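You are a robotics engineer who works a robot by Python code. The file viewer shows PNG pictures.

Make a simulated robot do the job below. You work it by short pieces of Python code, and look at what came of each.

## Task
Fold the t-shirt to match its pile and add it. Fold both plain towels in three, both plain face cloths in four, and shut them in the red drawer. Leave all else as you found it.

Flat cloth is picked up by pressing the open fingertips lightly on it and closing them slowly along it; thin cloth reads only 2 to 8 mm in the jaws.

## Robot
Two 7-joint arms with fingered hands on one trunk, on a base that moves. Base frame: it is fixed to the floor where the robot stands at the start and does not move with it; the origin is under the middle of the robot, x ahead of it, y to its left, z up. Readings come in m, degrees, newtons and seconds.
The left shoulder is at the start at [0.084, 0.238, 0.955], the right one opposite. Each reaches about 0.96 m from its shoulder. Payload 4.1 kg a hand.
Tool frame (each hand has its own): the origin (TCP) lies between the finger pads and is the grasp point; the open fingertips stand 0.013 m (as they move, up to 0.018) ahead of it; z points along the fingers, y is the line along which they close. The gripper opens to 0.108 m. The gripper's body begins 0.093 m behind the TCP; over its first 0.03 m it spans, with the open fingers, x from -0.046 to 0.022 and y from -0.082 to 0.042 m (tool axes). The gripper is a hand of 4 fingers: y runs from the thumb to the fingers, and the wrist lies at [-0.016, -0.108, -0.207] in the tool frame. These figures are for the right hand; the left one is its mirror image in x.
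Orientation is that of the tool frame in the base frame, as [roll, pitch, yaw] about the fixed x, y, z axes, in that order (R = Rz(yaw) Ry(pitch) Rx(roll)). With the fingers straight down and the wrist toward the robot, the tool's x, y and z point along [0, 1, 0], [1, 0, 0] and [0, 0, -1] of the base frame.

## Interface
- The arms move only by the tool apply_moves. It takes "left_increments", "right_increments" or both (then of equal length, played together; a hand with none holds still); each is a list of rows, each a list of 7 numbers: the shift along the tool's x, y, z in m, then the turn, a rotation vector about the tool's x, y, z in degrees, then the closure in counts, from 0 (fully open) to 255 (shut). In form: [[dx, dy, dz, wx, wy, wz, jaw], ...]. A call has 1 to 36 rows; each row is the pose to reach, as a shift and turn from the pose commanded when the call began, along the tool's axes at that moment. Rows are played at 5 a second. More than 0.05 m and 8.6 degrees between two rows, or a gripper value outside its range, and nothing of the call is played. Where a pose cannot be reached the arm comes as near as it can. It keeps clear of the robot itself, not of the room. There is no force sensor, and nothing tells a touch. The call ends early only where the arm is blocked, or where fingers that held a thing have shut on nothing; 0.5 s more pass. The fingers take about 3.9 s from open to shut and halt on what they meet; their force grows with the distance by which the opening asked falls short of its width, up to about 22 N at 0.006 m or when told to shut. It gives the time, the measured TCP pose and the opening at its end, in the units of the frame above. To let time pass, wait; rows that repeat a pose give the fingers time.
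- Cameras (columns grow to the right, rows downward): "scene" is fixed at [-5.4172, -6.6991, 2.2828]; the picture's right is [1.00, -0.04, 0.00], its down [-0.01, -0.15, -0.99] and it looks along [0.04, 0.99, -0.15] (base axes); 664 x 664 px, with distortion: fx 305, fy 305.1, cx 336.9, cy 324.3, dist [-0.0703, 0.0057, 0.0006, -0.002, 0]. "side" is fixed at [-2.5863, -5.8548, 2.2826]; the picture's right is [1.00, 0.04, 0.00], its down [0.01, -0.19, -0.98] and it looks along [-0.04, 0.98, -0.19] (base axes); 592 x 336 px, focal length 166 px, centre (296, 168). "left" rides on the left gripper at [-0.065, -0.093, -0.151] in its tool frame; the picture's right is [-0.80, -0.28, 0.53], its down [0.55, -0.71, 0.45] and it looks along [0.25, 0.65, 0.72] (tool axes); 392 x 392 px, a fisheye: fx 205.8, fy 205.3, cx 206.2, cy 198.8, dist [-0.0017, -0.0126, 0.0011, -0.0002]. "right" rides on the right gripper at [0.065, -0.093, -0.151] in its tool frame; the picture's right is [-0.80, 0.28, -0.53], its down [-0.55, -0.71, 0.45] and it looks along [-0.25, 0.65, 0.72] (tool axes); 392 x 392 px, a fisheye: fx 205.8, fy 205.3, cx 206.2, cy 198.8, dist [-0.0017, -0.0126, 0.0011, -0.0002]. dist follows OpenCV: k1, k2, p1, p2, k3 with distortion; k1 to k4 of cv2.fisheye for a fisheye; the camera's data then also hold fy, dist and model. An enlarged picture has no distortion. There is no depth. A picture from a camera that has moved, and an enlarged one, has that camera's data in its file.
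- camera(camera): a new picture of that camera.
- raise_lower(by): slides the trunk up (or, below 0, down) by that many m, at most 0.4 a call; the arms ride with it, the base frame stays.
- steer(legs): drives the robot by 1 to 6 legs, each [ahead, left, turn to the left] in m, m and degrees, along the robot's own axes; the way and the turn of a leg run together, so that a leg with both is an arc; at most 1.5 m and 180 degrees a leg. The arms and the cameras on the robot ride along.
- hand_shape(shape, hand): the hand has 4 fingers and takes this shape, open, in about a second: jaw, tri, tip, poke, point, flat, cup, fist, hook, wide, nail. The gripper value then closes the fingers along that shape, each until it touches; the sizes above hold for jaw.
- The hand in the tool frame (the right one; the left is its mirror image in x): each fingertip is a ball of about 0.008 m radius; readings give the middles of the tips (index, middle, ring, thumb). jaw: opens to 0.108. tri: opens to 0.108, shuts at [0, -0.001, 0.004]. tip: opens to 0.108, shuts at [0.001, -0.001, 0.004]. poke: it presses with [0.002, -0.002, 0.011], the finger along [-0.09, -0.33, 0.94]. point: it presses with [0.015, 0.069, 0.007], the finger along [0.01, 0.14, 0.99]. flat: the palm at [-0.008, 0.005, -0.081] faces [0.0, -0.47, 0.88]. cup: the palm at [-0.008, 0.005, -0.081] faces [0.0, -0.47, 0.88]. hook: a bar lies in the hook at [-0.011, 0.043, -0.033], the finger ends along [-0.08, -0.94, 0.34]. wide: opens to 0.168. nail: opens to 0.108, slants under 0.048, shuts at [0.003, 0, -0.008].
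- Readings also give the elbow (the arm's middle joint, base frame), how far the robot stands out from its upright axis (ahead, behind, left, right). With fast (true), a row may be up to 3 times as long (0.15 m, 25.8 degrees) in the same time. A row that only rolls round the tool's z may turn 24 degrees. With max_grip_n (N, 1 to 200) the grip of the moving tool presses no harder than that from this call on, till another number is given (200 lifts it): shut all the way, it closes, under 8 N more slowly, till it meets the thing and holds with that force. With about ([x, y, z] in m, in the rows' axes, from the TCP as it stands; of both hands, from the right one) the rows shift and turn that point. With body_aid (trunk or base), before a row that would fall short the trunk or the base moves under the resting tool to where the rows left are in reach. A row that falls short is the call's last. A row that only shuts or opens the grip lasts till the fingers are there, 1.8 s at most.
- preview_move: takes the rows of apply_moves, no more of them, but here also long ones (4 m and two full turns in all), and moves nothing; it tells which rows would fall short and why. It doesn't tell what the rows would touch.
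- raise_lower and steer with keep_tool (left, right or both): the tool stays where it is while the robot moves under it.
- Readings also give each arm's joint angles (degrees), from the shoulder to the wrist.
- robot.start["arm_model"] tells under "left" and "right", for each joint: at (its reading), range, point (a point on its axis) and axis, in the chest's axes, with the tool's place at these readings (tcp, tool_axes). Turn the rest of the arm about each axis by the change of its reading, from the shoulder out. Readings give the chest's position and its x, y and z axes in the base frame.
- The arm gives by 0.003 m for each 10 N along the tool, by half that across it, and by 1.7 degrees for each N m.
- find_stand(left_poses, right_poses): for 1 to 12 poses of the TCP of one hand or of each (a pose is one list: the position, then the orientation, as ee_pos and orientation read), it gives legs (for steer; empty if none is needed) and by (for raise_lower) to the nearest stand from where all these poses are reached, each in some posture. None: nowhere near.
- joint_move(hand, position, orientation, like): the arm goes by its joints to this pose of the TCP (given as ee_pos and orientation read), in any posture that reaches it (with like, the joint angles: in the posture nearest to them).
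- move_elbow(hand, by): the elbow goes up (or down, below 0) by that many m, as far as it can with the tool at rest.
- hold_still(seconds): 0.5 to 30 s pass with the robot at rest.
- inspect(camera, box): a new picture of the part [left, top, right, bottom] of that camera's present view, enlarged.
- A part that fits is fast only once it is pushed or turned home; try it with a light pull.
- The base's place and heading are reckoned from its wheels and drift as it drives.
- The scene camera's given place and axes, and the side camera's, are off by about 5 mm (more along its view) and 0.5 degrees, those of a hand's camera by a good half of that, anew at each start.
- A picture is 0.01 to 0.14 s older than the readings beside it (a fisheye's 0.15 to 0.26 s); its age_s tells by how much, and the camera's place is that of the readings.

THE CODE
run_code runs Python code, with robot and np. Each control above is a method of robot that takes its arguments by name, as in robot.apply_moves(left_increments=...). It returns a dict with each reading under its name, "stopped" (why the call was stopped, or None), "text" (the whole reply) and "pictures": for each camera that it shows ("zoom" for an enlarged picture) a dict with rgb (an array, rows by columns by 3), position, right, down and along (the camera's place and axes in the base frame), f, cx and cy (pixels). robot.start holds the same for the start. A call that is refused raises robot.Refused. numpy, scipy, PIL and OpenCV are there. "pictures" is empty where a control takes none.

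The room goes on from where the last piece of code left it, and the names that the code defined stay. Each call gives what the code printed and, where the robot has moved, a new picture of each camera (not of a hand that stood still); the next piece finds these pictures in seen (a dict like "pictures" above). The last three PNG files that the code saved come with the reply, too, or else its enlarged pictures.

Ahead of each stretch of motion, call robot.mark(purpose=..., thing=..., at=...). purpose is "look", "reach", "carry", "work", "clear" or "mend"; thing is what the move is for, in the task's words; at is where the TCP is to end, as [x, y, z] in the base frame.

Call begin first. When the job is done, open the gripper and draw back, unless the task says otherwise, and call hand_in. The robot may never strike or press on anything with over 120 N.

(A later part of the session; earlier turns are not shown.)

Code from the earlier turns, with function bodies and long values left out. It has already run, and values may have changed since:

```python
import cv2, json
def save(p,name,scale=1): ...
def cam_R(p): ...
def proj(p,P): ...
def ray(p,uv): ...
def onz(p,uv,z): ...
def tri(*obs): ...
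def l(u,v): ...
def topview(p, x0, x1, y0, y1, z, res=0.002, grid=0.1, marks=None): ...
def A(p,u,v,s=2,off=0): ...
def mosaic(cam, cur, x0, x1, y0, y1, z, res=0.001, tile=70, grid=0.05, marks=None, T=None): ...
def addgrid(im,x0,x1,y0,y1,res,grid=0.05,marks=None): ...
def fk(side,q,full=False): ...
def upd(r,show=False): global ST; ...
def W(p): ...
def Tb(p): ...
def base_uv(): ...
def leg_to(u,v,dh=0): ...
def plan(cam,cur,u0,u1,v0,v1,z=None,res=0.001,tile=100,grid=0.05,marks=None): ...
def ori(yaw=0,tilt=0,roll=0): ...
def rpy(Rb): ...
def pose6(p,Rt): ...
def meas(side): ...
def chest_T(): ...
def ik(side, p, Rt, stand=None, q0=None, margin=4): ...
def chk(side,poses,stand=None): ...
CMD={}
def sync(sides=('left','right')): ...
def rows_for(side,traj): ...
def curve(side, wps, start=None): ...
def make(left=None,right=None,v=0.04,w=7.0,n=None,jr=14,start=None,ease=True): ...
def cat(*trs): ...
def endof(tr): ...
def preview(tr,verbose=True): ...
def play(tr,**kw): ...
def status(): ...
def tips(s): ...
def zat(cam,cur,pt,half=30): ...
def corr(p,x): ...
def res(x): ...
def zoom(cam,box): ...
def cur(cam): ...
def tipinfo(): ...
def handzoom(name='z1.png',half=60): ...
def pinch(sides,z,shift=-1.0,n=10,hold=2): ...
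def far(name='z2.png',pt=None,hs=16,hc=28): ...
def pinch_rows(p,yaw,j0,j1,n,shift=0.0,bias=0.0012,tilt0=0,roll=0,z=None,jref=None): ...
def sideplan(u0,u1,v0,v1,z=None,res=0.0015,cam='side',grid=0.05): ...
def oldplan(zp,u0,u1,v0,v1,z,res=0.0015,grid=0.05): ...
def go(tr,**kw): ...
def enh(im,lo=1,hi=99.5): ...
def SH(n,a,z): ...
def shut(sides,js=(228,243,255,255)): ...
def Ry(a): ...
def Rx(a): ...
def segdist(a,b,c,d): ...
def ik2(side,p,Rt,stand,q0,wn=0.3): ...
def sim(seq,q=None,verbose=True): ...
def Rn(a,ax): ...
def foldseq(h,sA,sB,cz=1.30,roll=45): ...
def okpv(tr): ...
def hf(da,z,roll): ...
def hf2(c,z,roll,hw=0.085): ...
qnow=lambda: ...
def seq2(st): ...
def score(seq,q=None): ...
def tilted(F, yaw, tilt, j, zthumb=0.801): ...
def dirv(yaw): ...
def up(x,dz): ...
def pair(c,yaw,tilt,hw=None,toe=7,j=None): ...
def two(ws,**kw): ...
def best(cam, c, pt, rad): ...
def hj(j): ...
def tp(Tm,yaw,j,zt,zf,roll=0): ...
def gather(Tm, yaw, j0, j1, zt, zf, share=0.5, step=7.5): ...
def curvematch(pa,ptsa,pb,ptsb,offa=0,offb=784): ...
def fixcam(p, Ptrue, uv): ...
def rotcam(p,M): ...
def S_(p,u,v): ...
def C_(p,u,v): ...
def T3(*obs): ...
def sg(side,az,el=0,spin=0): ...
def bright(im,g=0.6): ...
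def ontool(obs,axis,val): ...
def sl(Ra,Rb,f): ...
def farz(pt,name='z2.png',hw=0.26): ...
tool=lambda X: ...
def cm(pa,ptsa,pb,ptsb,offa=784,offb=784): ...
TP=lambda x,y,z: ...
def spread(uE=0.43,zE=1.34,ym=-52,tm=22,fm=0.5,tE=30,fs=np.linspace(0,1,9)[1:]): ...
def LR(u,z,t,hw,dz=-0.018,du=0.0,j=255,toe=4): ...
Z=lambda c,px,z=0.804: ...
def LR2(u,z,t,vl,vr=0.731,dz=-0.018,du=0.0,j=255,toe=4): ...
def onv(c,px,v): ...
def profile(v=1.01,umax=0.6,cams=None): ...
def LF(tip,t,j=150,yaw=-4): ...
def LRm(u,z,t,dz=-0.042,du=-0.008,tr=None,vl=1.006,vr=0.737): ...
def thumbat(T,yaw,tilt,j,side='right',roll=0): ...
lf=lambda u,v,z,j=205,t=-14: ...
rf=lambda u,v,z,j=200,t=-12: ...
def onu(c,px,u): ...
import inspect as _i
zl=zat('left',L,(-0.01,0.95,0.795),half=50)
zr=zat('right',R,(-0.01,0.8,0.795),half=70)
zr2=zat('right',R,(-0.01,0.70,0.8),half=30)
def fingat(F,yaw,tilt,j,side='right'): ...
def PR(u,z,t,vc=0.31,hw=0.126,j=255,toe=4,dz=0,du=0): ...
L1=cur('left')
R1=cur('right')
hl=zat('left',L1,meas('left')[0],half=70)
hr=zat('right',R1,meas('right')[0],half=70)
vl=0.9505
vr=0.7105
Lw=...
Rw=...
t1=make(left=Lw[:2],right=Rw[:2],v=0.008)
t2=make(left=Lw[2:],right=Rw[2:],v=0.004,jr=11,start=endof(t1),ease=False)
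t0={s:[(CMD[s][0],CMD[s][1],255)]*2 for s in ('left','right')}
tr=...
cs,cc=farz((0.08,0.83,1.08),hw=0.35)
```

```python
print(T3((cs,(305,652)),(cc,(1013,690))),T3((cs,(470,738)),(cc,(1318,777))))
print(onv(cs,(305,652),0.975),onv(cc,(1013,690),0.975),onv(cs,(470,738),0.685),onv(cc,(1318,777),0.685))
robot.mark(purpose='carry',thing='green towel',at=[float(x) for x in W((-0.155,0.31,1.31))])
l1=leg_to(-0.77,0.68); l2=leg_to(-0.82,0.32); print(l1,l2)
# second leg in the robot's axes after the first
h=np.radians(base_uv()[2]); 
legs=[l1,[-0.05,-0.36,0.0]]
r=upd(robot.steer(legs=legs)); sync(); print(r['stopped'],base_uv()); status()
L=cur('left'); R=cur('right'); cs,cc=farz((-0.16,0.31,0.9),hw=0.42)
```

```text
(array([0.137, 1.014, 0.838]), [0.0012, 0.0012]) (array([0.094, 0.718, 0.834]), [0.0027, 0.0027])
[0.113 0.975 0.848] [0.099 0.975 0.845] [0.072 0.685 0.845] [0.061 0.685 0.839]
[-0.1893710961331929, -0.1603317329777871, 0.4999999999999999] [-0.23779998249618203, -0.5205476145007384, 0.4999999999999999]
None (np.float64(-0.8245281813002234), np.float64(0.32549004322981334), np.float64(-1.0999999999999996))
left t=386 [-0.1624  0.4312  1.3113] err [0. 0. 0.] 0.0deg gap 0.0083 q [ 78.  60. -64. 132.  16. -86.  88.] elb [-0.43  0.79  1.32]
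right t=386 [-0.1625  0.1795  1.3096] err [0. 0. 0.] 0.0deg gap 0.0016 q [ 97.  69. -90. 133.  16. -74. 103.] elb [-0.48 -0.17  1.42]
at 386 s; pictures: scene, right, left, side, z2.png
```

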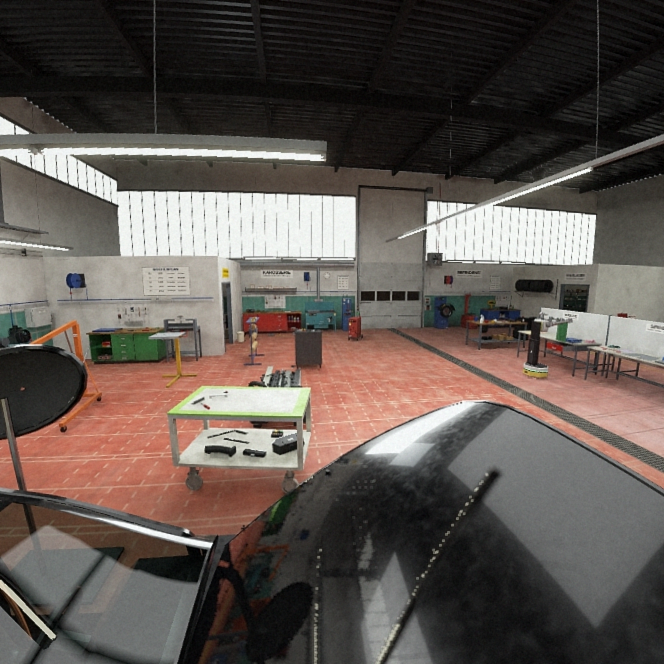

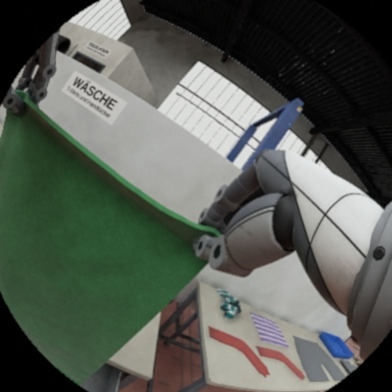

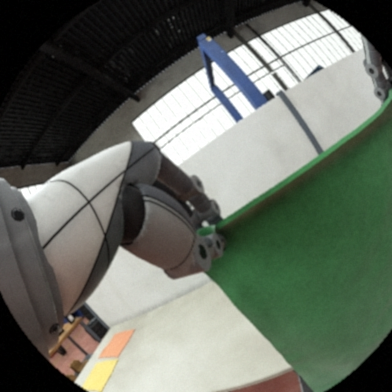

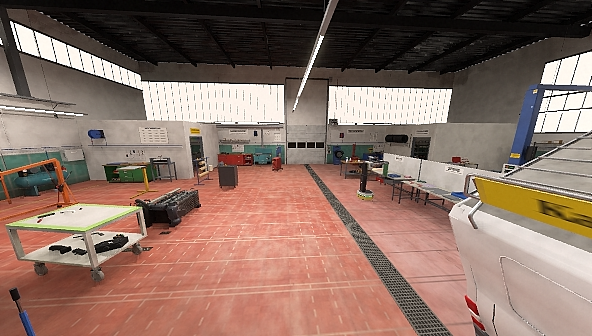

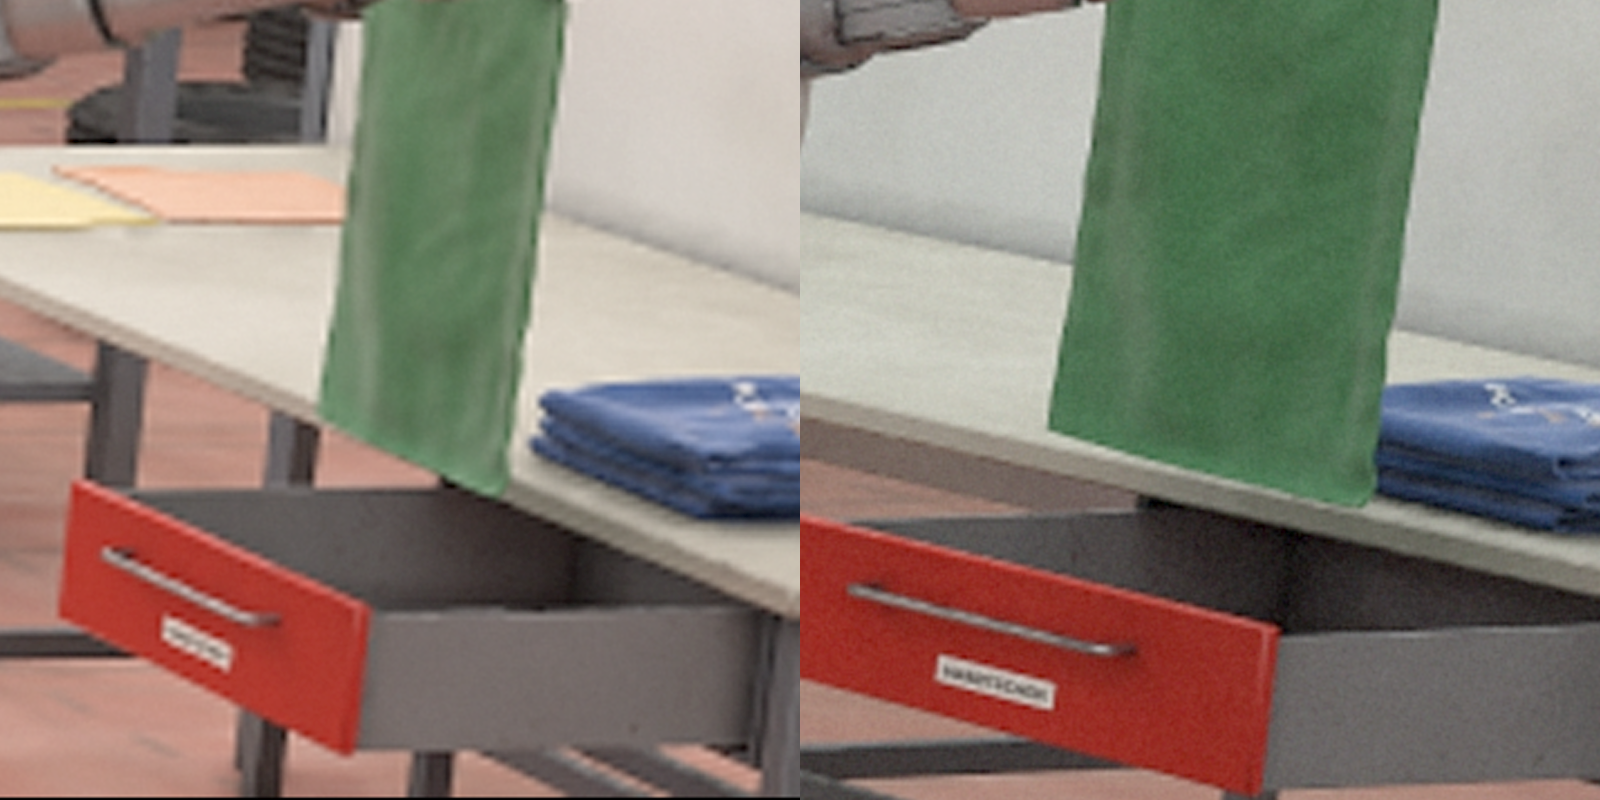

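```python
import time
from scipy.optimize import minimize
def foldsim(path,Lc=0.48,c=0.02,N=32,th=0.004,mu=0.7,step=0.006,ang0=None):
    # path: (u,z,tilt); chain starts at the hand. floor z=0. unit weight per length
    h=Lc/N; EI=c**3; kc=3e3*h*1.0; kt=1e3*h
    P=np.array(path,float); d=np.r_[0,np.cumsum(np.linalg.norm(np.diff(P[:,:2],axis=0),axis=1)+1e-4)]
    ss=np.arange(0,d[-1]+step,step); Q=np.c_[[np.interp(ss,d,P[:,k]) for k in range(3)]].T
    a=np.zeros(N); hist=[]; prev=None; fr=[]
    def pos(a,p): return np.vstack([p,p+np.cumsum(h*np.c_[np.sin(a),-np.cos(a)],0)])
    I,J=np.meshgrid(np.arange(N+1),np.arange(N),indexing='ij'); far=(I<J-1)|(I>J+2)
    def contacts(X):
        A_=X[:-1][None]; B_=(X[1:]-X[:-1])[None]; t=np.clip(((X[:,None]-A_)*B_).sum(-1)/h**2,0,1)
        D=X[:,None]-A_-t[...,None]*B_; n=np.linalg.norm(D,axis=-1); return t,D,n
    for u,z,tl in Q:
        p=np.array([u,z]); t0=np.radians(tl)
        if prev is not None:
            t,D,n=contacts(prev); i,j=np.where(far&(n<th+0.012)&(I<J)); tt=t[i,j]; nn=D[i,j]/n[i,j][:,None]; tg=np.c_[-nn[:,1],nn[:,0]]
            keep=(tt>0)&(tt<1); i,j,tt,nn,tg=i[keep],j[keep],tt[keep],nn[keep],tg[keep]
            rel0=prev[i]-(prev[j]*(1-tt[:,None])+prev[j+1]*tt[:,None]); Nc=kc*np.maximum(0,th-(rel0*nn).sum(1))
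            Nf=kc*np.maximum(0,th/2-prev[:,1])
        def f(a):
            X=pos(a,p); G=np.zeros_like(X); E=h*X[:,1].sum(); G[:,1]+=h
            k=np.diff(np.r_[t0,a]); w=np.full(N,EI/h); w[0]*=0.7; E+=0.5*(w*k*k).sum(); ga=w*k-np.r_[(w*k)[1:],0]
            pen=np.maximum(0,th/2-X[:,1]); E+=0.5*kc*(pen**2).sum(); G[:,1]-=kc*pen
            if prev is not None:
                dx=X[:,0]-prev[:,0]; s=np.sqrt(dx*dx+1e-8); E+=(mu*Nf*s).sum(); G[:,0]+=mu*Nf*dx/s
                if len(i):
                    rel=X[i]-(X[j]*(1-tt[:,None])+X[j+1]*tt[:,None]); pe=np.maximum(0,th-(rel*nn).sum(1)); dx=((rel-rel0)*tg).sum(1); s=np.sqrt(dx*dx+1e-8)
                    E+=0.5*kc*(pe**2).sum()+(mu*Nc*s).sum(); g=-kc*pe[:,None]*nn+(mu*Nc*dx/s)[:,None]*tg
                    np.add.at(G,i,g); np.add.at(G,j,-g*(1-tt[:,None])); np.add.at(G,j+1,-g*tt[:,None])
            S=np.cumsum(G[::-1],0)[::-1][1:]
            return E*1e3,(ga+h*(S[:,0]*np.cos(a)+S[:,1]*np.sin(a)))*1e3
        for rep in range(2):
            a=minimize(f,a,jac=True,method='BFGS',options=dict(maxiter=150,gtol=1e-5)).x
            X=pos(a,p)
            if prev is not None and rep==0:
                Nf=0.5*Nf+0.5*kc*np.maximum(0,th/2-X[:,1])
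            else: break
        prev=X; hist.append(X)
    return hist
def drawsim(hs,name='z1.png',every=8):
    ims=[]
    for hist in hs:
        im=np.full((560,620,3),255,np.uint8); u0=min(X[:,0].min() for X in hist)-0.02
        for k,X in enumerate(hist):
            if k%every==0 or k==len(hist)-1:
                cv2.polylines(im,[np.c_[(X[:,0]-u0)*2000,550-X[:,1]*2000].astype(np.int32)],False,(200,0,0) if k==len(hist)-1 else (150,150,150),2 if k==len(hist)-1 else 1)
        ims.append(im)
    save(np.hstack(ims),name)
def ext(X):
    du=np.diff(X[:,0]); k=[i+1 for i in range(len(du)-1) if du[i]*du[i+1]<0]; return 'hand %.3f'%X[0,0],[(round(X[i,0],3),round(X[i,1],3)) for i in k],'end %.3f'%X[-1,0]
t_=time.time()
cal=[(0.465,0.51,38),(0.465,0.503,38),(0.42,0.465,38),(0.36,0.422,38),(0.28,0.34,38),(0.32,0.335,38),(0.36,0.314,38),(0.42,0.261,38),(0.48,0.204,38),(0.525,0.176,38)]
h1=foldsim(cal,Lc=0.50); print(ext(h1[-1]),time.time()-t_)
drawsim([h1])
```

```text
('hand 0.525', [(np.float64(0.311), np.float64(0.008))], 'end 0.466') 0.9193572998046875
at 386 s; pictures: z1.png
```

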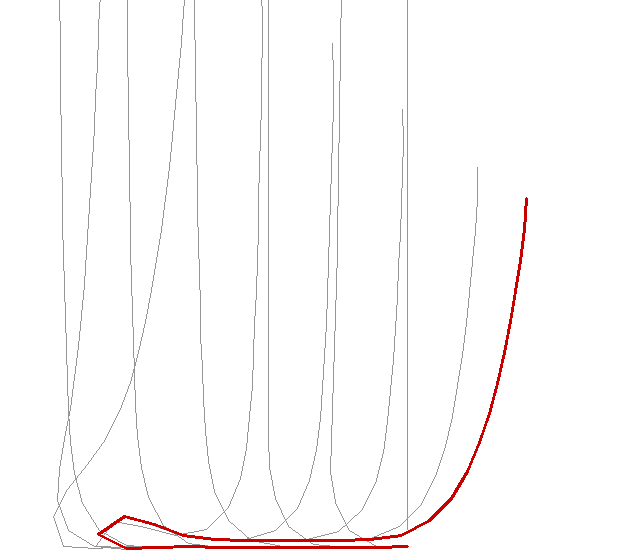

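```python
def zpath(Lc,b,m,e,t=(20,20,15,8,0)):
    # free end at 0; b: turning point, m: near point parameter, e: end
    return [(0,Lc+0.008,t[0]),(0.008,Lc,t[0]),(0.05,Lc-0.035,t[0]),(0.11,Lc-0.082,t[0]),(b+0.02,Lc-b+0.004,t[1]),(b-0.02,Lc-b-0.003,t[1]),(b-0.06,Lc-b-0.026,t[2]),(b-0.12,Lc-b-0.08,t[2]),(b-m+0.02,Lc-b-m+0.026,t[3]),(b-m-0.025,Lc-b-m-0.005,t[3]),(b-m+0.01,Lc-b-m-0.015,t[3]),(b-m+0.06,Lc-b-m-0.04,t[4]),(b-m+0.105,Lc-b-m-0.08,t[4]),(e,0.028,t[4])]
hs=[]
for c in (0.015,0.02,0.027):
  for b,m in ((0.165,0.17),(0.17,0.175)):
    for N in (17,32):
        h=foldsim(zpath(0.478,b,m,0.135),Lc=0.478,c=c,N=N); print(c,b,m,N,ext(h[-1])); 
        if c==0.02 and b==0.165: hs.append(h)
drawsim(hs)
```

```text
0.015 0.165 0.17 17 ('hand 0.135', [(np.float64(0.004), np.float64(0.005)), (np.float64(0.173), np.float64(0.002))], 'end 0.004')
0.015 0.165 0.17 32 ('hand 0.135', [(np.float64(0.007), np.float64(0.004)), (np.float64(0.169), np.float64(0.002))], 'end 0.004')
0.015 0.17 0.175 17 ('hand 0.135', [(np.float64(0.005), np.float64(0.005)), (np.float64(0.173), np.float64(0.002))], 'end 0.004')
0.015 0.17 0.175 32 ('hand 0.135', [(np.float64(0.007), np.float64(0.004)), (np.float64(0.169), np.float64(0.002))], 'end 0.004')
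0.02 0.165 0.17 17 ('hand 0.135', [(np.float64(0.004), np.float64(0.005)), (np.float64(0.173), np.float64(0.002))], 'end 0.004')
0.02 0.165 0.17 32 ('hand 0.135', [(np.float64(-0.006), np.float64(0.014)), (np.float64(0.154), np.float64(0.002))], 'end 0.004')
0.02 0.17 0.175 17 ('hand 0.135', [(np.float64(0.005), np.float64(0.005)), (np.float64(0.173), np.float64(0.002))], 'end 0.004')
0.02 0.17 0.175 32 ('hand 0.135', [(np.float64(-0.004), np.float64(0.012)), (np.float64(0.155), np.float64(0.016))], 'end 0.004')
0.027 0.165 0.17 17 ('hand 0.135', [(np.float64(0.008), np.float64(0.005)), (np.float64(0.173), np.float64(0.002))], 'end 0.004')
0.027 0.165 0.17 32 ('hand 0.135', [(np.float64(-0.005), np.float64(0.018)), (np.float64(0.152), np.float64(0.007))], 'end 0.005')
0.027 0.17 0.175 17 ('hand 0.135', [(np.float64(0.008), np.float64(0.005)), (np.float64(0.173), np.float64(0.002))], 'end 0.004')
0.027 0.17 0.175 32 ('hand 0.135', [(np.float64(0.003), np.float64(0.013)), (np.float64(0.159), np.float64(0.015))], 'end 0.005')
at 386 s; pictures: z1.png
```

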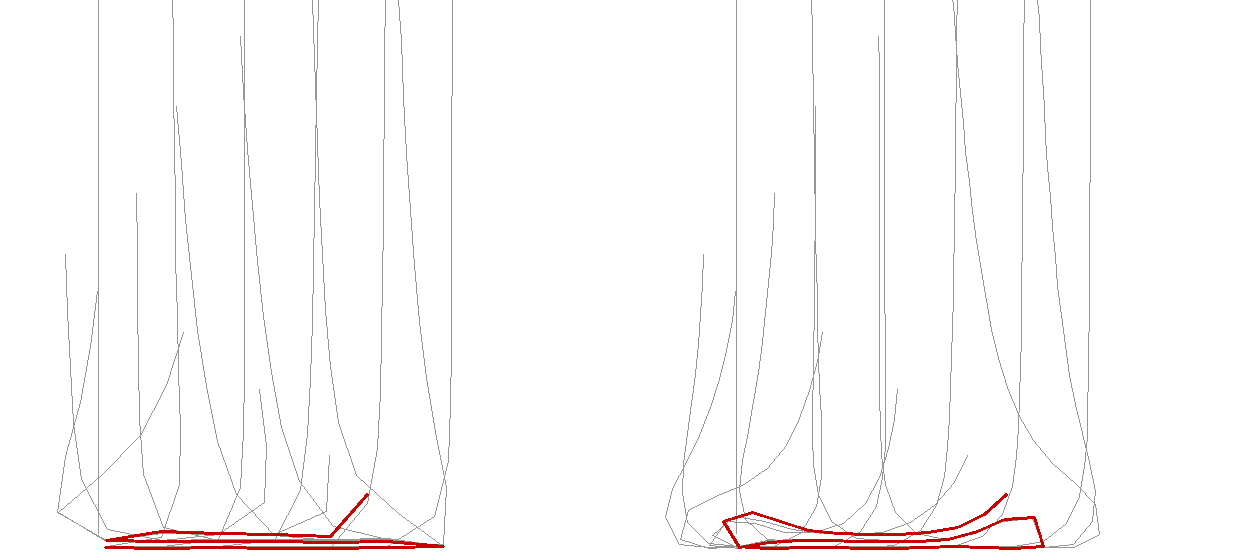

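```python
robot.mark(purpose='carry',thing='green towel',at=[float(x) for x in W((-0.245,0.31,1.135))])
HW=0.1245
tr=two([PR(-0.19,1.24,33,0.308,HW),PR(-0.245,1.137,20,0.31,HW)],v=0.025)
go(tr)
L=cur('left'); R=cur('right')
zl=zat('left',L,(-0.24,0.36,0.64),half=90); zr=zat('right',R,(-0.24,0.26,0.64),half=90)
save(bright(np.hstack([zl['rgb'],zr['rgb']])),'z1.png',2)
```

```text
left t=389 [-0.2453  0.4347  1.1366] err [-0.0003  0.0002 -0.0004] 0.1deg gap 0.0044 q [ 68.  58. -71. 142.  23. -93.  93.] elb [-0.44  0.8   1.25]
right t=389 [-0.2453  0.1857  1.1368] err [-0.0003  0.0002 -0.0002] 0.4deg gap 0.0018 q [ 89.  66. -97. 143.  22. -79. 108.] elb [-0.46 -0.17  1.37]
at 390 s; pictures: scene, right, left, side, z1.png
```

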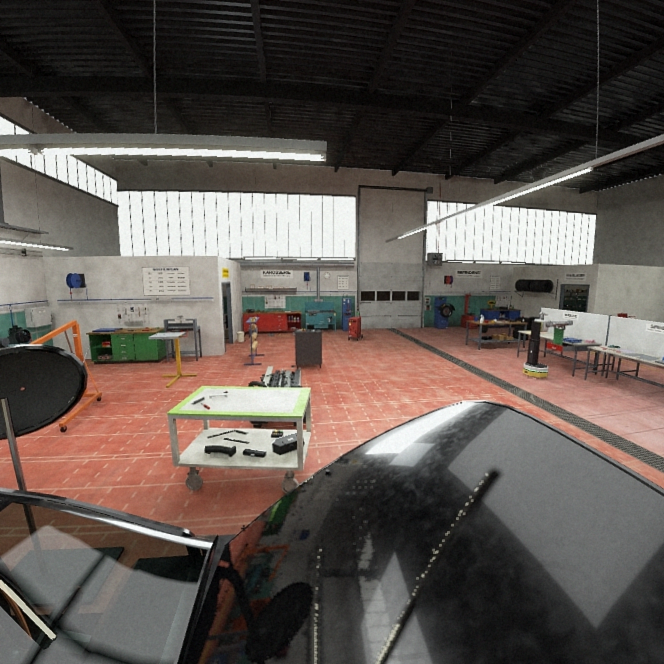

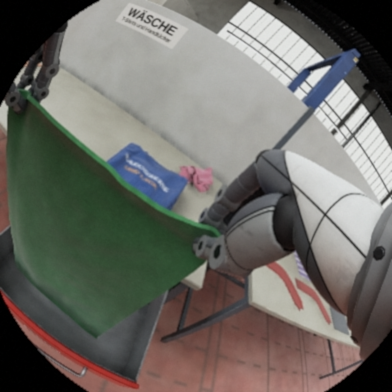

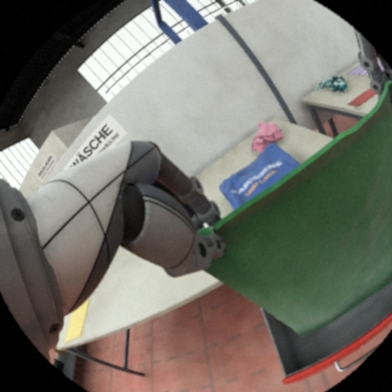

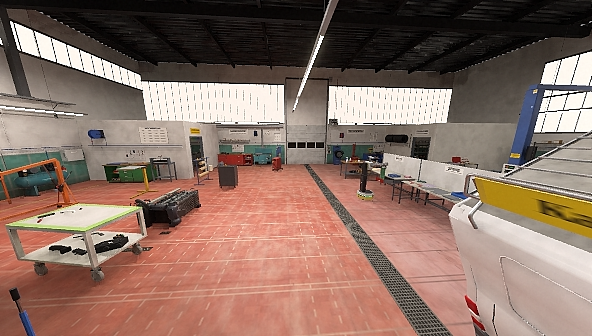

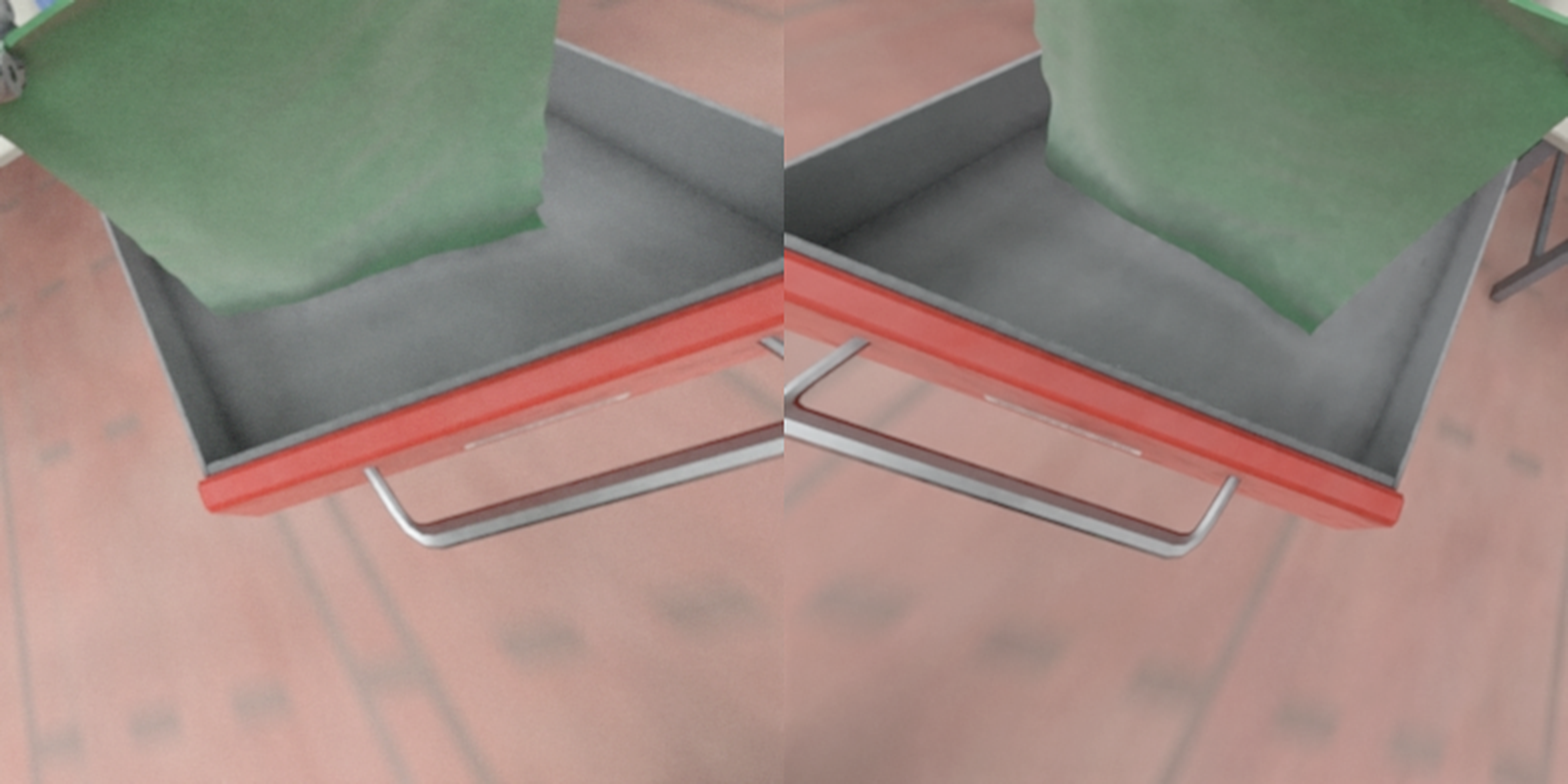

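```python
print('panel inner top corners',Z(*A(zl,207,466),0.755),Z(*A(zr,1395,485,off=784),0.755))
print('panel outer',Z(*A(zl,203,500),0.765),Z(*A(zr,1403,510,off=784),0.765))
print('left wall top',Z(*A(zl,105,215),0.755),Z(*A(zr,1040,52,off=784),0.755),'right wall top',Z(*A(zl,560,40),0.755),Z(*A(zr,1512,175,off=784),0.755))
print('floor/right wall from L',[Z(*A(zl,660,170),z) for z in (0.63,0.637,0.645)],'floor/left wall from R',[Z(*A(zr,940,182,off=784),z) for z in (0.63,0.637,0.645)])
print('corner R',T3(A(zl,545,227),A(zr,1312,335,off=784)),'corner L',T3(A(zl,218,314),A(zr,1047,168,off=784)))
for z in (0.64,0.66): print(z,Z(*A(zl,545,227),z),Z(*A(zr,1312,335,off=784),z),Z(*A(zl,218,314),z),Z(*A(zr,1047,168,off=784),z),Z(*A(zl,380,272),z),Z(*A(zr,1180,250,off=784),z))
print('handle',T3(A(zl,372,468),A(zr,865,342,off=784)), T3(A(zl,765,342),A(zr,1235,480,off=784)))
print('table edge',Z(*A(L,200,640),0.8),Z(*A(L,420,572),0.8),Z(*A(R,330,558),0.8),Z(*A(R,400,578),0.8))
```

```text
panel inner top corners [-0.332  0.529  0.755] [-0.338  0.075  0.755]
panel outer [-0.346  0.539  0.765] [-0.348  0.066  0.765]
left wall top [-0.13   0.528  0.755] [-0.193  0.531  0.755] right wall top [-0.189  0.07   0.755] [-0.071  0.068  0.755]
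floor/right wall from L [array([-0.258,  0.071,  0.63 ]), array([-0.26 ,  0.075,  0.637]), array([-0.261,  0.079,  0.645])] floor/left wall from R [array([-0.261,  0.531,  0.63 ]), array([-0.263,  0.528,  0.637]), array([-0.264,  0.524,  0.645])]
corner R (array([-0.266,  0.183,  0.661]), [0.0025, 0.0025]) corner L (array([-0.231,  0.477,  0.66 ]), [0.0015, 0.0015])
0.64 [-0.264  0.176  0.64 ] [-0.258  0.18   0.64 ] [-0.224  0.48   0.64 ] [-0.228  0.485  0.64 ] [-0.247  0.312  0.64 ] [-0.241  0.339  0.64 ]
0.66 [-0.268  0.183  0.66 ] [-0.263  0.182  0.66 ] [-0.23   0.477  0.66 ] [-0.233  0.477  0.66 ] [-0.252  0.314  0.66 ] [-0.246  0.336  0.66 ]
handle (array([-0.353,  0.422,  0.726]), [0.001, 0.001]) (array([-0.356,  0.182,  0.718]), [0.001, 0.001])
table edge [0.113 1.334 0.8  ] [0.001 0.645 0.8  ] [-0.048  0.106  0.8  ] [-0.015 -0.007  0.8  ]
at 390 s; pictures: none, as the robot has not moved
```

```python
L=cur('left'); R=cur('right')
a_=plan('left',L,-0.36,0.0,0.05,0.56,z=0.66); b_=plan('right',R,-0.36,0.0,0.05,0.56,z=0.66)
print(type(a_),getattr(a_,'shape',None))
save(bright(np.hstack([a_,b_])),'z1.png',1.5); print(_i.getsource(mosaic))
```

```text
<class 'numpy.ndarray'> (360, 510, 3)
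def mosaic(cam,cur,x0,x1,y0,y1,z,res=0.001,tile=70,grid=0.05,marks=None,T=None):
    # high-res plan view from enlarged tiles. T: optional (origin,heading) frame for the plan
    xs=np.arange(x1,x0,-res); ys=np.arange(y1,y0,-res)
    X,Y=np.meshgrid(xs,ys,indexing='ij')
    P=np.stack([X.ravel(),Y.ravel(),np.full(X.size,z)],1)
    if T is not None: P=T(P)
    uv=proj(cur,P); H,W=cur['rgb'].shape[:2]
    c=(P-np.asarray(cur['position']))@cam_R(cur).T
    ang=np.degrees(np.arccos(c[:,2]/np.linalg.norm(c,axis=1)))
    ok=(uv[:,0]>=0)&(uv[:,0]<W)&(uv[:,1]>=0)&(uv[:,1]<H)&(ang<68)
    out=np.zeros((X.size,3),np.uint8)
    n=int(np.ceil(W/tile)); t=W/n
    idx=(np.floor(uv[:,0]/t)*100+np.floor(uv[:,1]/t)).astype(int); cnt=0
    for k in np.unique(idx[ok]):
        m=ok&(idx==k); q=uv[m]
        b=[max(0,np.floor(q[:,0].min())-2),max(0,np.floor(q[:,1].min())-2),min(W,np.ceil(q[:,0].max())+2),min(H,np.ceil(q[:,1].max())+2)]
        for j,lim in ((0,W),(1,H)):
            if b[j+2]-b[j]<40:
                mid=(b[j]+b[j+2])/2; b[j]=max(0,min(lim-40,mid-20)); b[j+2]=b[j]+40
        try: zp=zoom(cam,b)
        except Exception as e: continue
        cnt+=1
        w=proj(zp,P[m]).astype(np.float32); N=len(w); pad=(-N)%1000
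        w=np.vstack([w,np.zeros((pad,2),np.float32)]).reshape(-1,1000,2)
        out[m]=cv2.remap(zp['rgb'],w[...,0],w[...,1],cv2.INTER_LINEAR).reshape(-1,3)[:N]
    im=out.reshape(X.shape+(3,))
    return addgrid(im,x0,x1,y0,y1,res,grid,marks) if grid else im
at 392 s; pictures: z1.png
```

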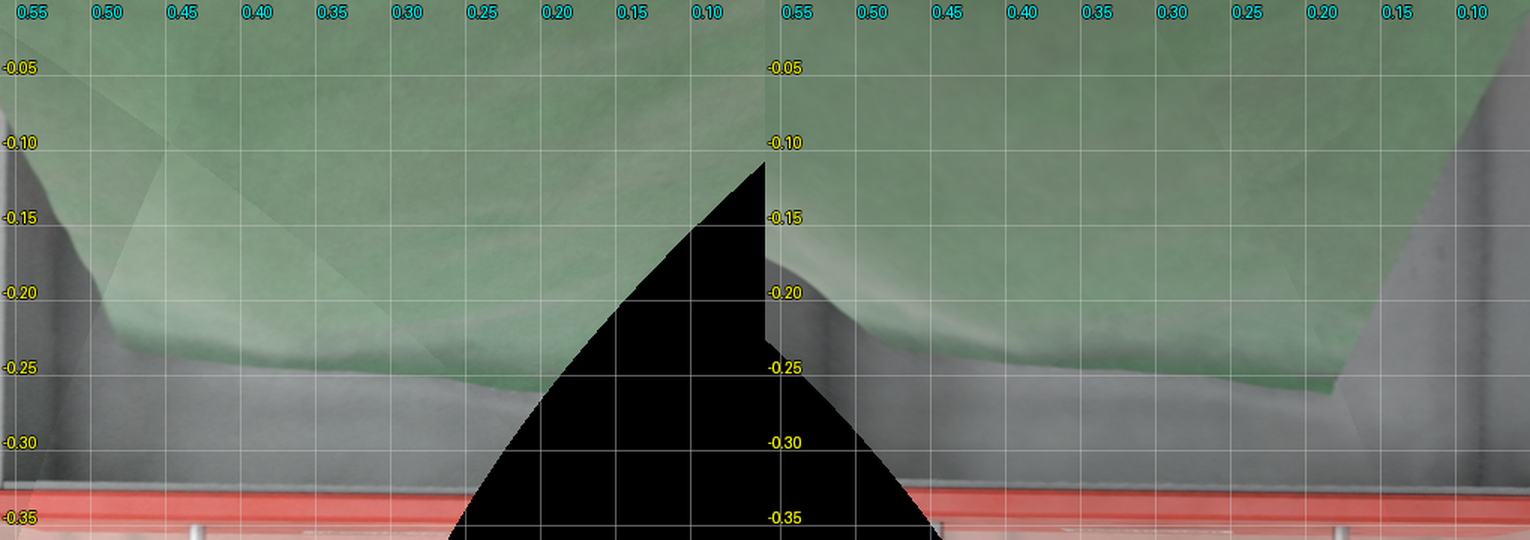

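```python
robot.mark(purpose='work',thing='green towel',at=[float(x) for x in W((-0.22,0.305,0.85))])
FZ=0.637; a=-0.245; Lc=0.477; b=0.162; m=0.170
def ZP(p,a,F,vc=0.304,dz=0.008,j=255,hw=None): return PR(a+p[0],F+p[1]-dz/2,p[2],vc,HW if hw is None else hw,j=j,dz=dz)
zp=zpath(Lc,b,m,0.14)
print(np.round(zp,3))
t1=two([ZP(p,a,FZ) for p in zp[0:5]],v=0.018)
t2=two([ZP(p,a,FZ) for p in zp[5:8]]+[ZP((0.018,0.205,12),a,FZ)],v=0.018,start=endof(t1))
go(cat(t1,t2))
L=cur('left'); R=cur('right')
a_=plan('left',L,-0.36,0.0,0.05,0.56,z=0.642); b_=plan('right',R,-0.36,0.0,0.05,0.56,z=0.642)
save(bright(np.hstack([a_,b_])),'z1.png',1.5)
```

```text
[[ 0.     0.485 20.   ]
 [ 0.008  0.477 20.   ]
 [ 0.05   0.442 20.   ]
 [ 0.11   0.395 20.   ]
 [ 0.182  0.319 20.   ]
 [ 0.142  0.312 20.   ]
 [ 0.102  0.289 15.   ]
 [ 0.042  0.235 15.   ]
 [ 0.012  0.171  8.   ]
 [-0.033  0.14   8.   ]
 [ 0.002  0.13   8.   ]
 [ 0.052  0.105  0.   ]
 [ 0.097  0.065  0.   ]
 [ 0.14   0.028  0.   ]]
left t=398 [-0.2275  0.4283  0.8381] err [-0.0005 -0.0002  0.0001] 0.3deg gap 0.0026 q [ 44.  44. -84. 111.  -3. -71.  96.] elb [-0.48  0.77  1.09]
right t=398 [-0.2269  0.1797  0.8463] err [0.0001 0.0002 0.0003] 0.4deg gap 0.0018 q [  62.   50. -106.  113.   -2.  -65.  114.] elb [-0.45 -0.14  1.18]
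at 399 s; pictures: scene, right, left, side, z1.png
```

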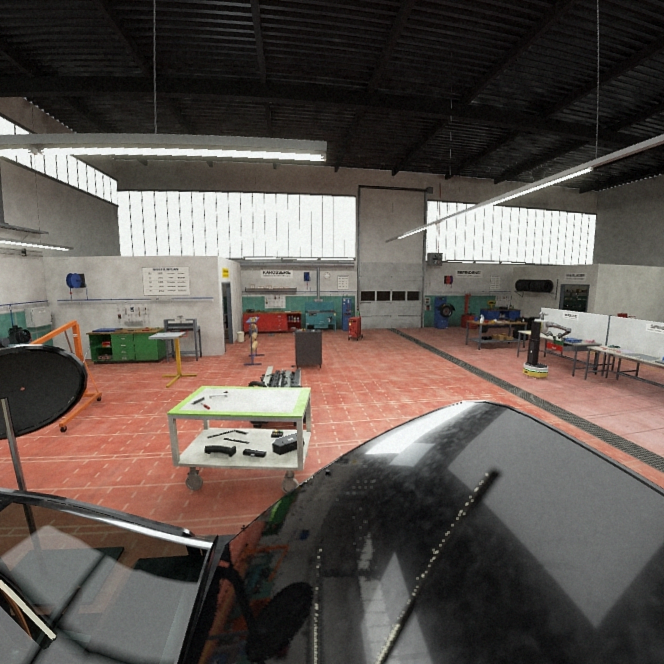

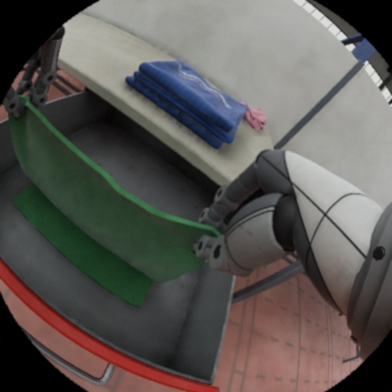

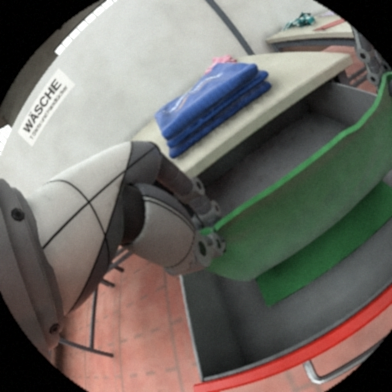

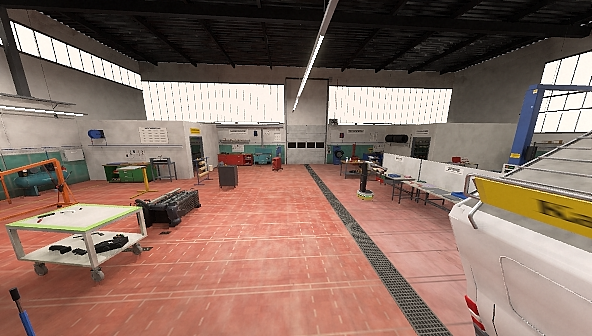

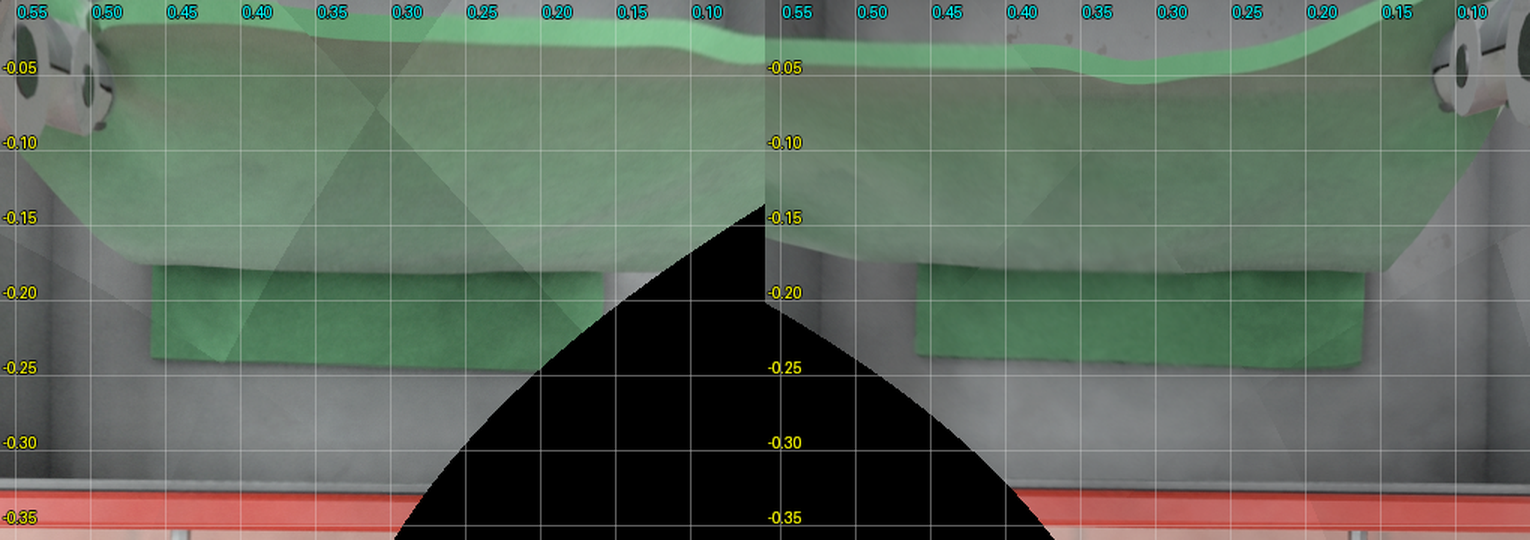

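```python
robot.mark(purpose='work',thing='green towel',at=[float(x) for x in W((-0.11,0.305,0.675))])
t1=two([ZP(p,a,FZ,vc=0.306) for p in [(-0.008,0.168,9),(-0.031,0.14,8)]],v=0.018)
t2=two([ZP(p,a,FZ,vc=0.308,dz=d) for p,d in [((0.004,0.13,6),0.008),((0.054,0.105,3),0.007),((0.099,0.067,0),0.005),((0.132,0.038,-2),0.003)]],v=0.016,start=endof(t1))
go(cat(t1,t2))
L=cur('left'); R=cur('right')
a_=plan('left',L,-0.33,0.0,0.08,0.53,z=0.65); b_=plan('right',R,-0.33,0.0,0.08,0.53,z=0.65)
save(bright(np.hstack([a_,b_])),'z1.png',1.7)
save(bright(np.hstack([L['rgb'],R['rgb']])),'z0.png',2)
```

```text
left t=404 [-0.1128  0.4315  0.6734] err [ 0.0002 -0.001  -0.0001] 0.1deg gap 0.0023 q [ 50.  25. -88.  60.  21. -39.  83.] elb [-0.44  0.65  1.06]
right t=404 [-0.1124  0.1837  0.6764] err [ 0.0006  0.0002 -0.0001] 0.1deg gap 0.0018 q [  59.   26. -110.   61.   23.  -31.  101.] elb [-0.42 -0.01  1.1 ]
at 405 s; pictures: scene, right, left, side, z1.png, z0.png
```

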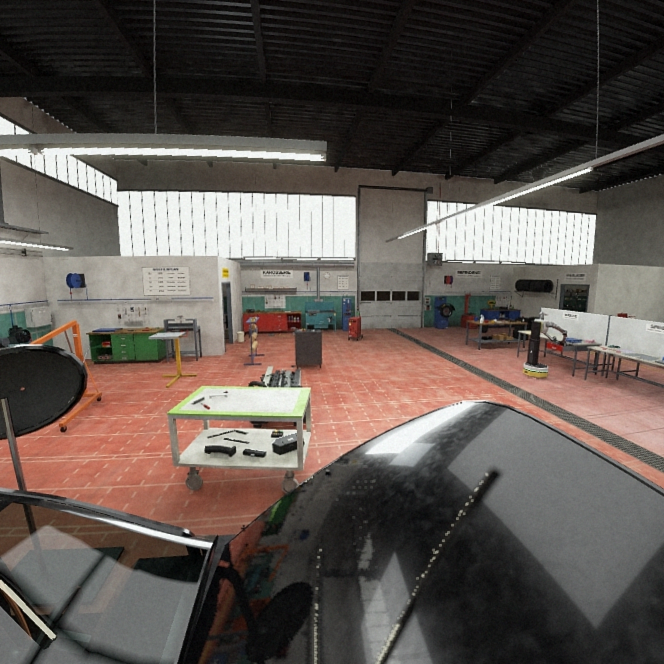

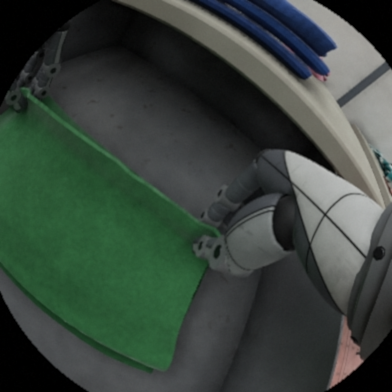

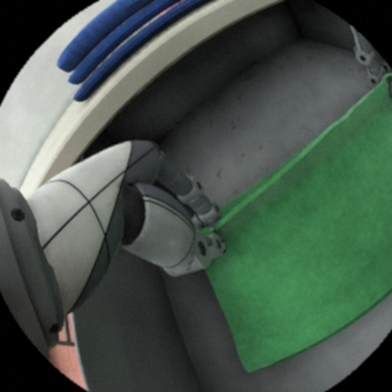

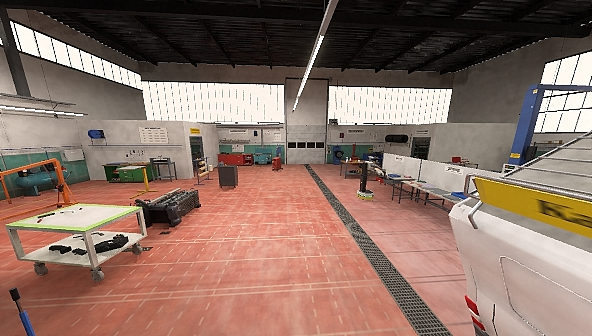

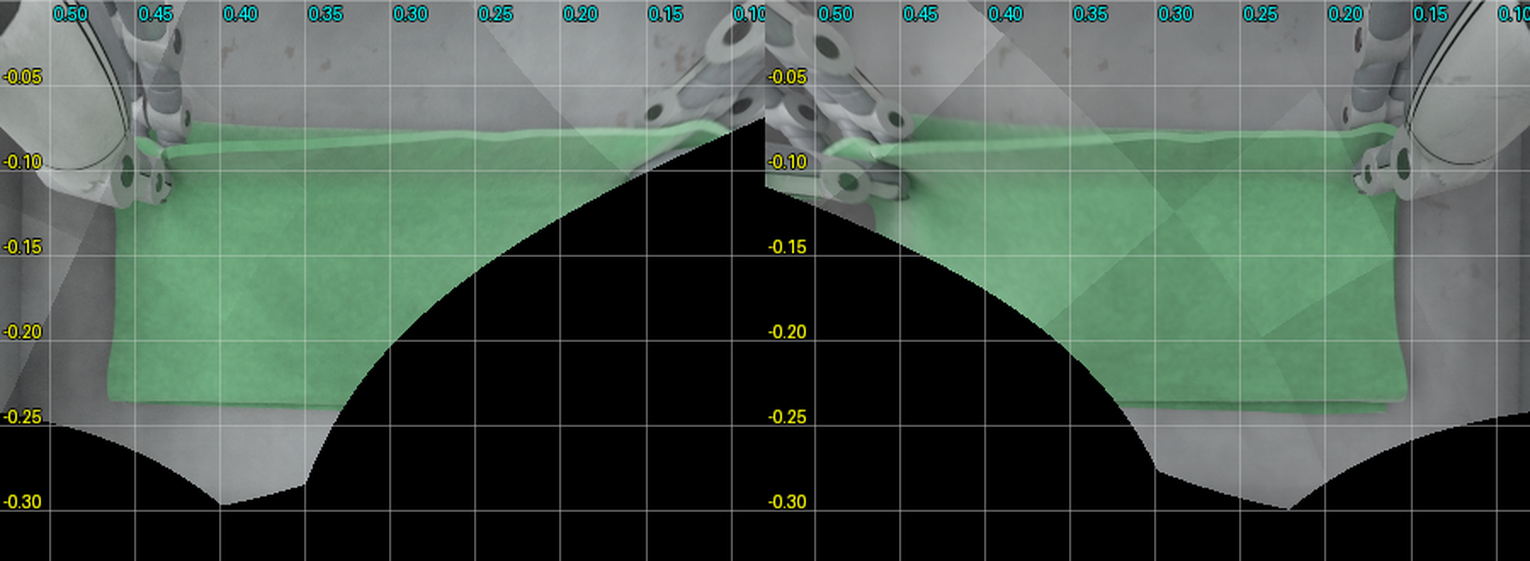

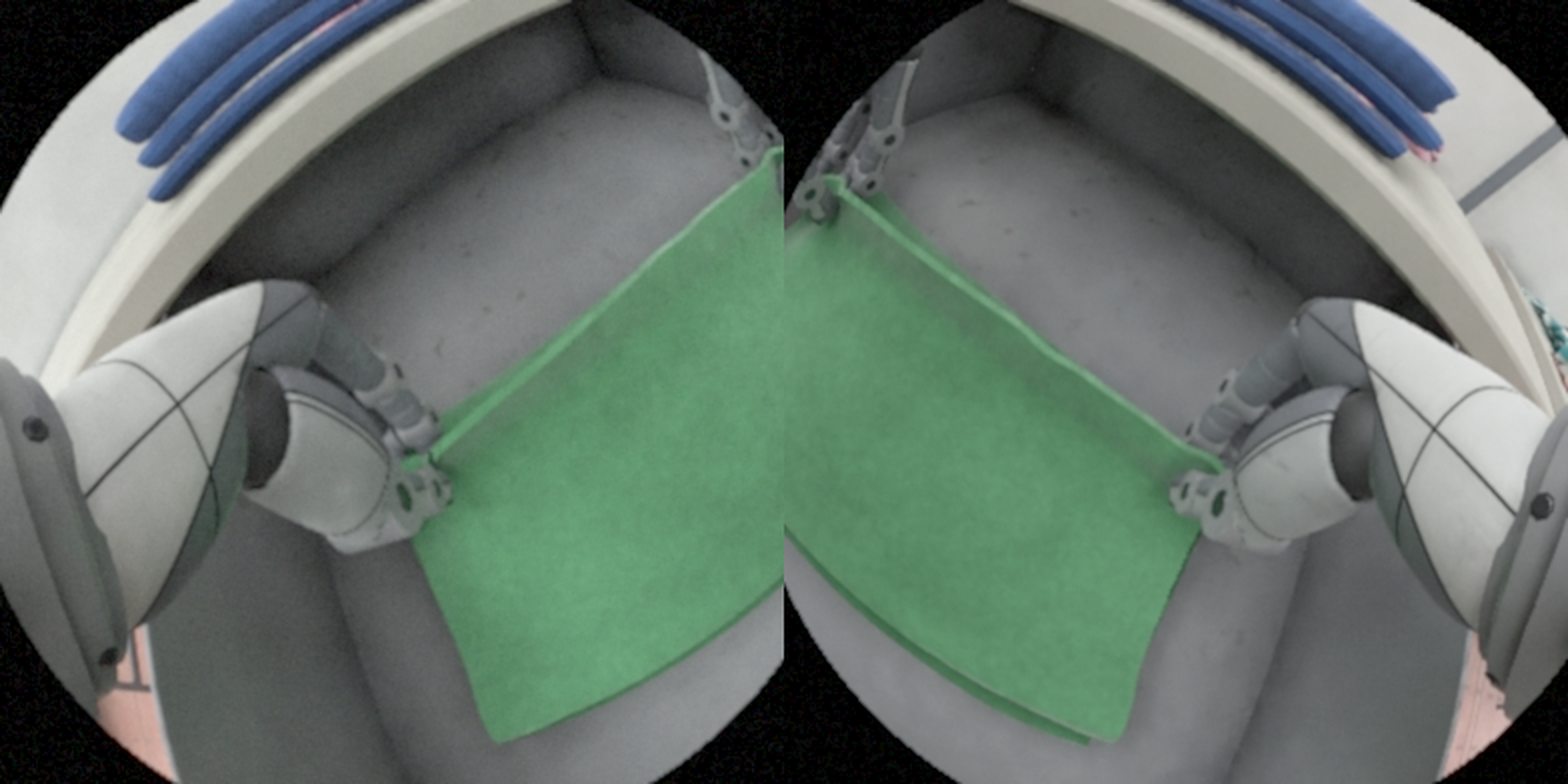

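```python
robot.mark(purpose='clear',thing='green towel',at=[float(x) for x in W((-0.10,0.308,0.72))])
def TH2(u,z,t,j,vc=0.308,hw=None): 
    hw=HW if hw is None else hw
    return (thumbat((u,vc+hw,z),-4,t,j,'left'),thumbat((u,vc-hw,z),4,t,j,'right'))
tr=two([PR(-0.101,0.669,-7,0.308,HW),TH2(-0.106,0.668,-6,215),TH2(-0.097,0.672,-2,195),TH2(-0.093,0.685,2,185),TH2(-0.105,0.725,6,180)],v=0.008,jr=12)
go(tr)
L=cur('left'); R=cur('right')
a_=plan('left',L,-0.30,0.0,0.10,0.52,z=0.65); b_=plan('right',R,-0.30,0.0,0.10,0.52,z=0.65)
save(bright(np.hstack([a_,b_])),'z1.png',1.8); handzoom('z0.png',half=70)
```

```text
left t=409 [-0.0816  0.4285  0.7301] err [ 0.0002 -0.0003 -0.0004] 0.2deg gap 0.032 q [ 51.  28. -86.  67.  12. -42.  89.] elb [-0.44  0.67  1.07]
right t=409 [-0.081   0.1876  0.7301] err [ 0.0008  0.0005 -0.0004] 0.3deg gap 0.0299 q [  60.   30. -105.   66.   12.  -36.  106.] elb [-0.42 -0.03  1.12]
at 409 s; pictures: scene, right, left, side, z1.png, z0.png
```

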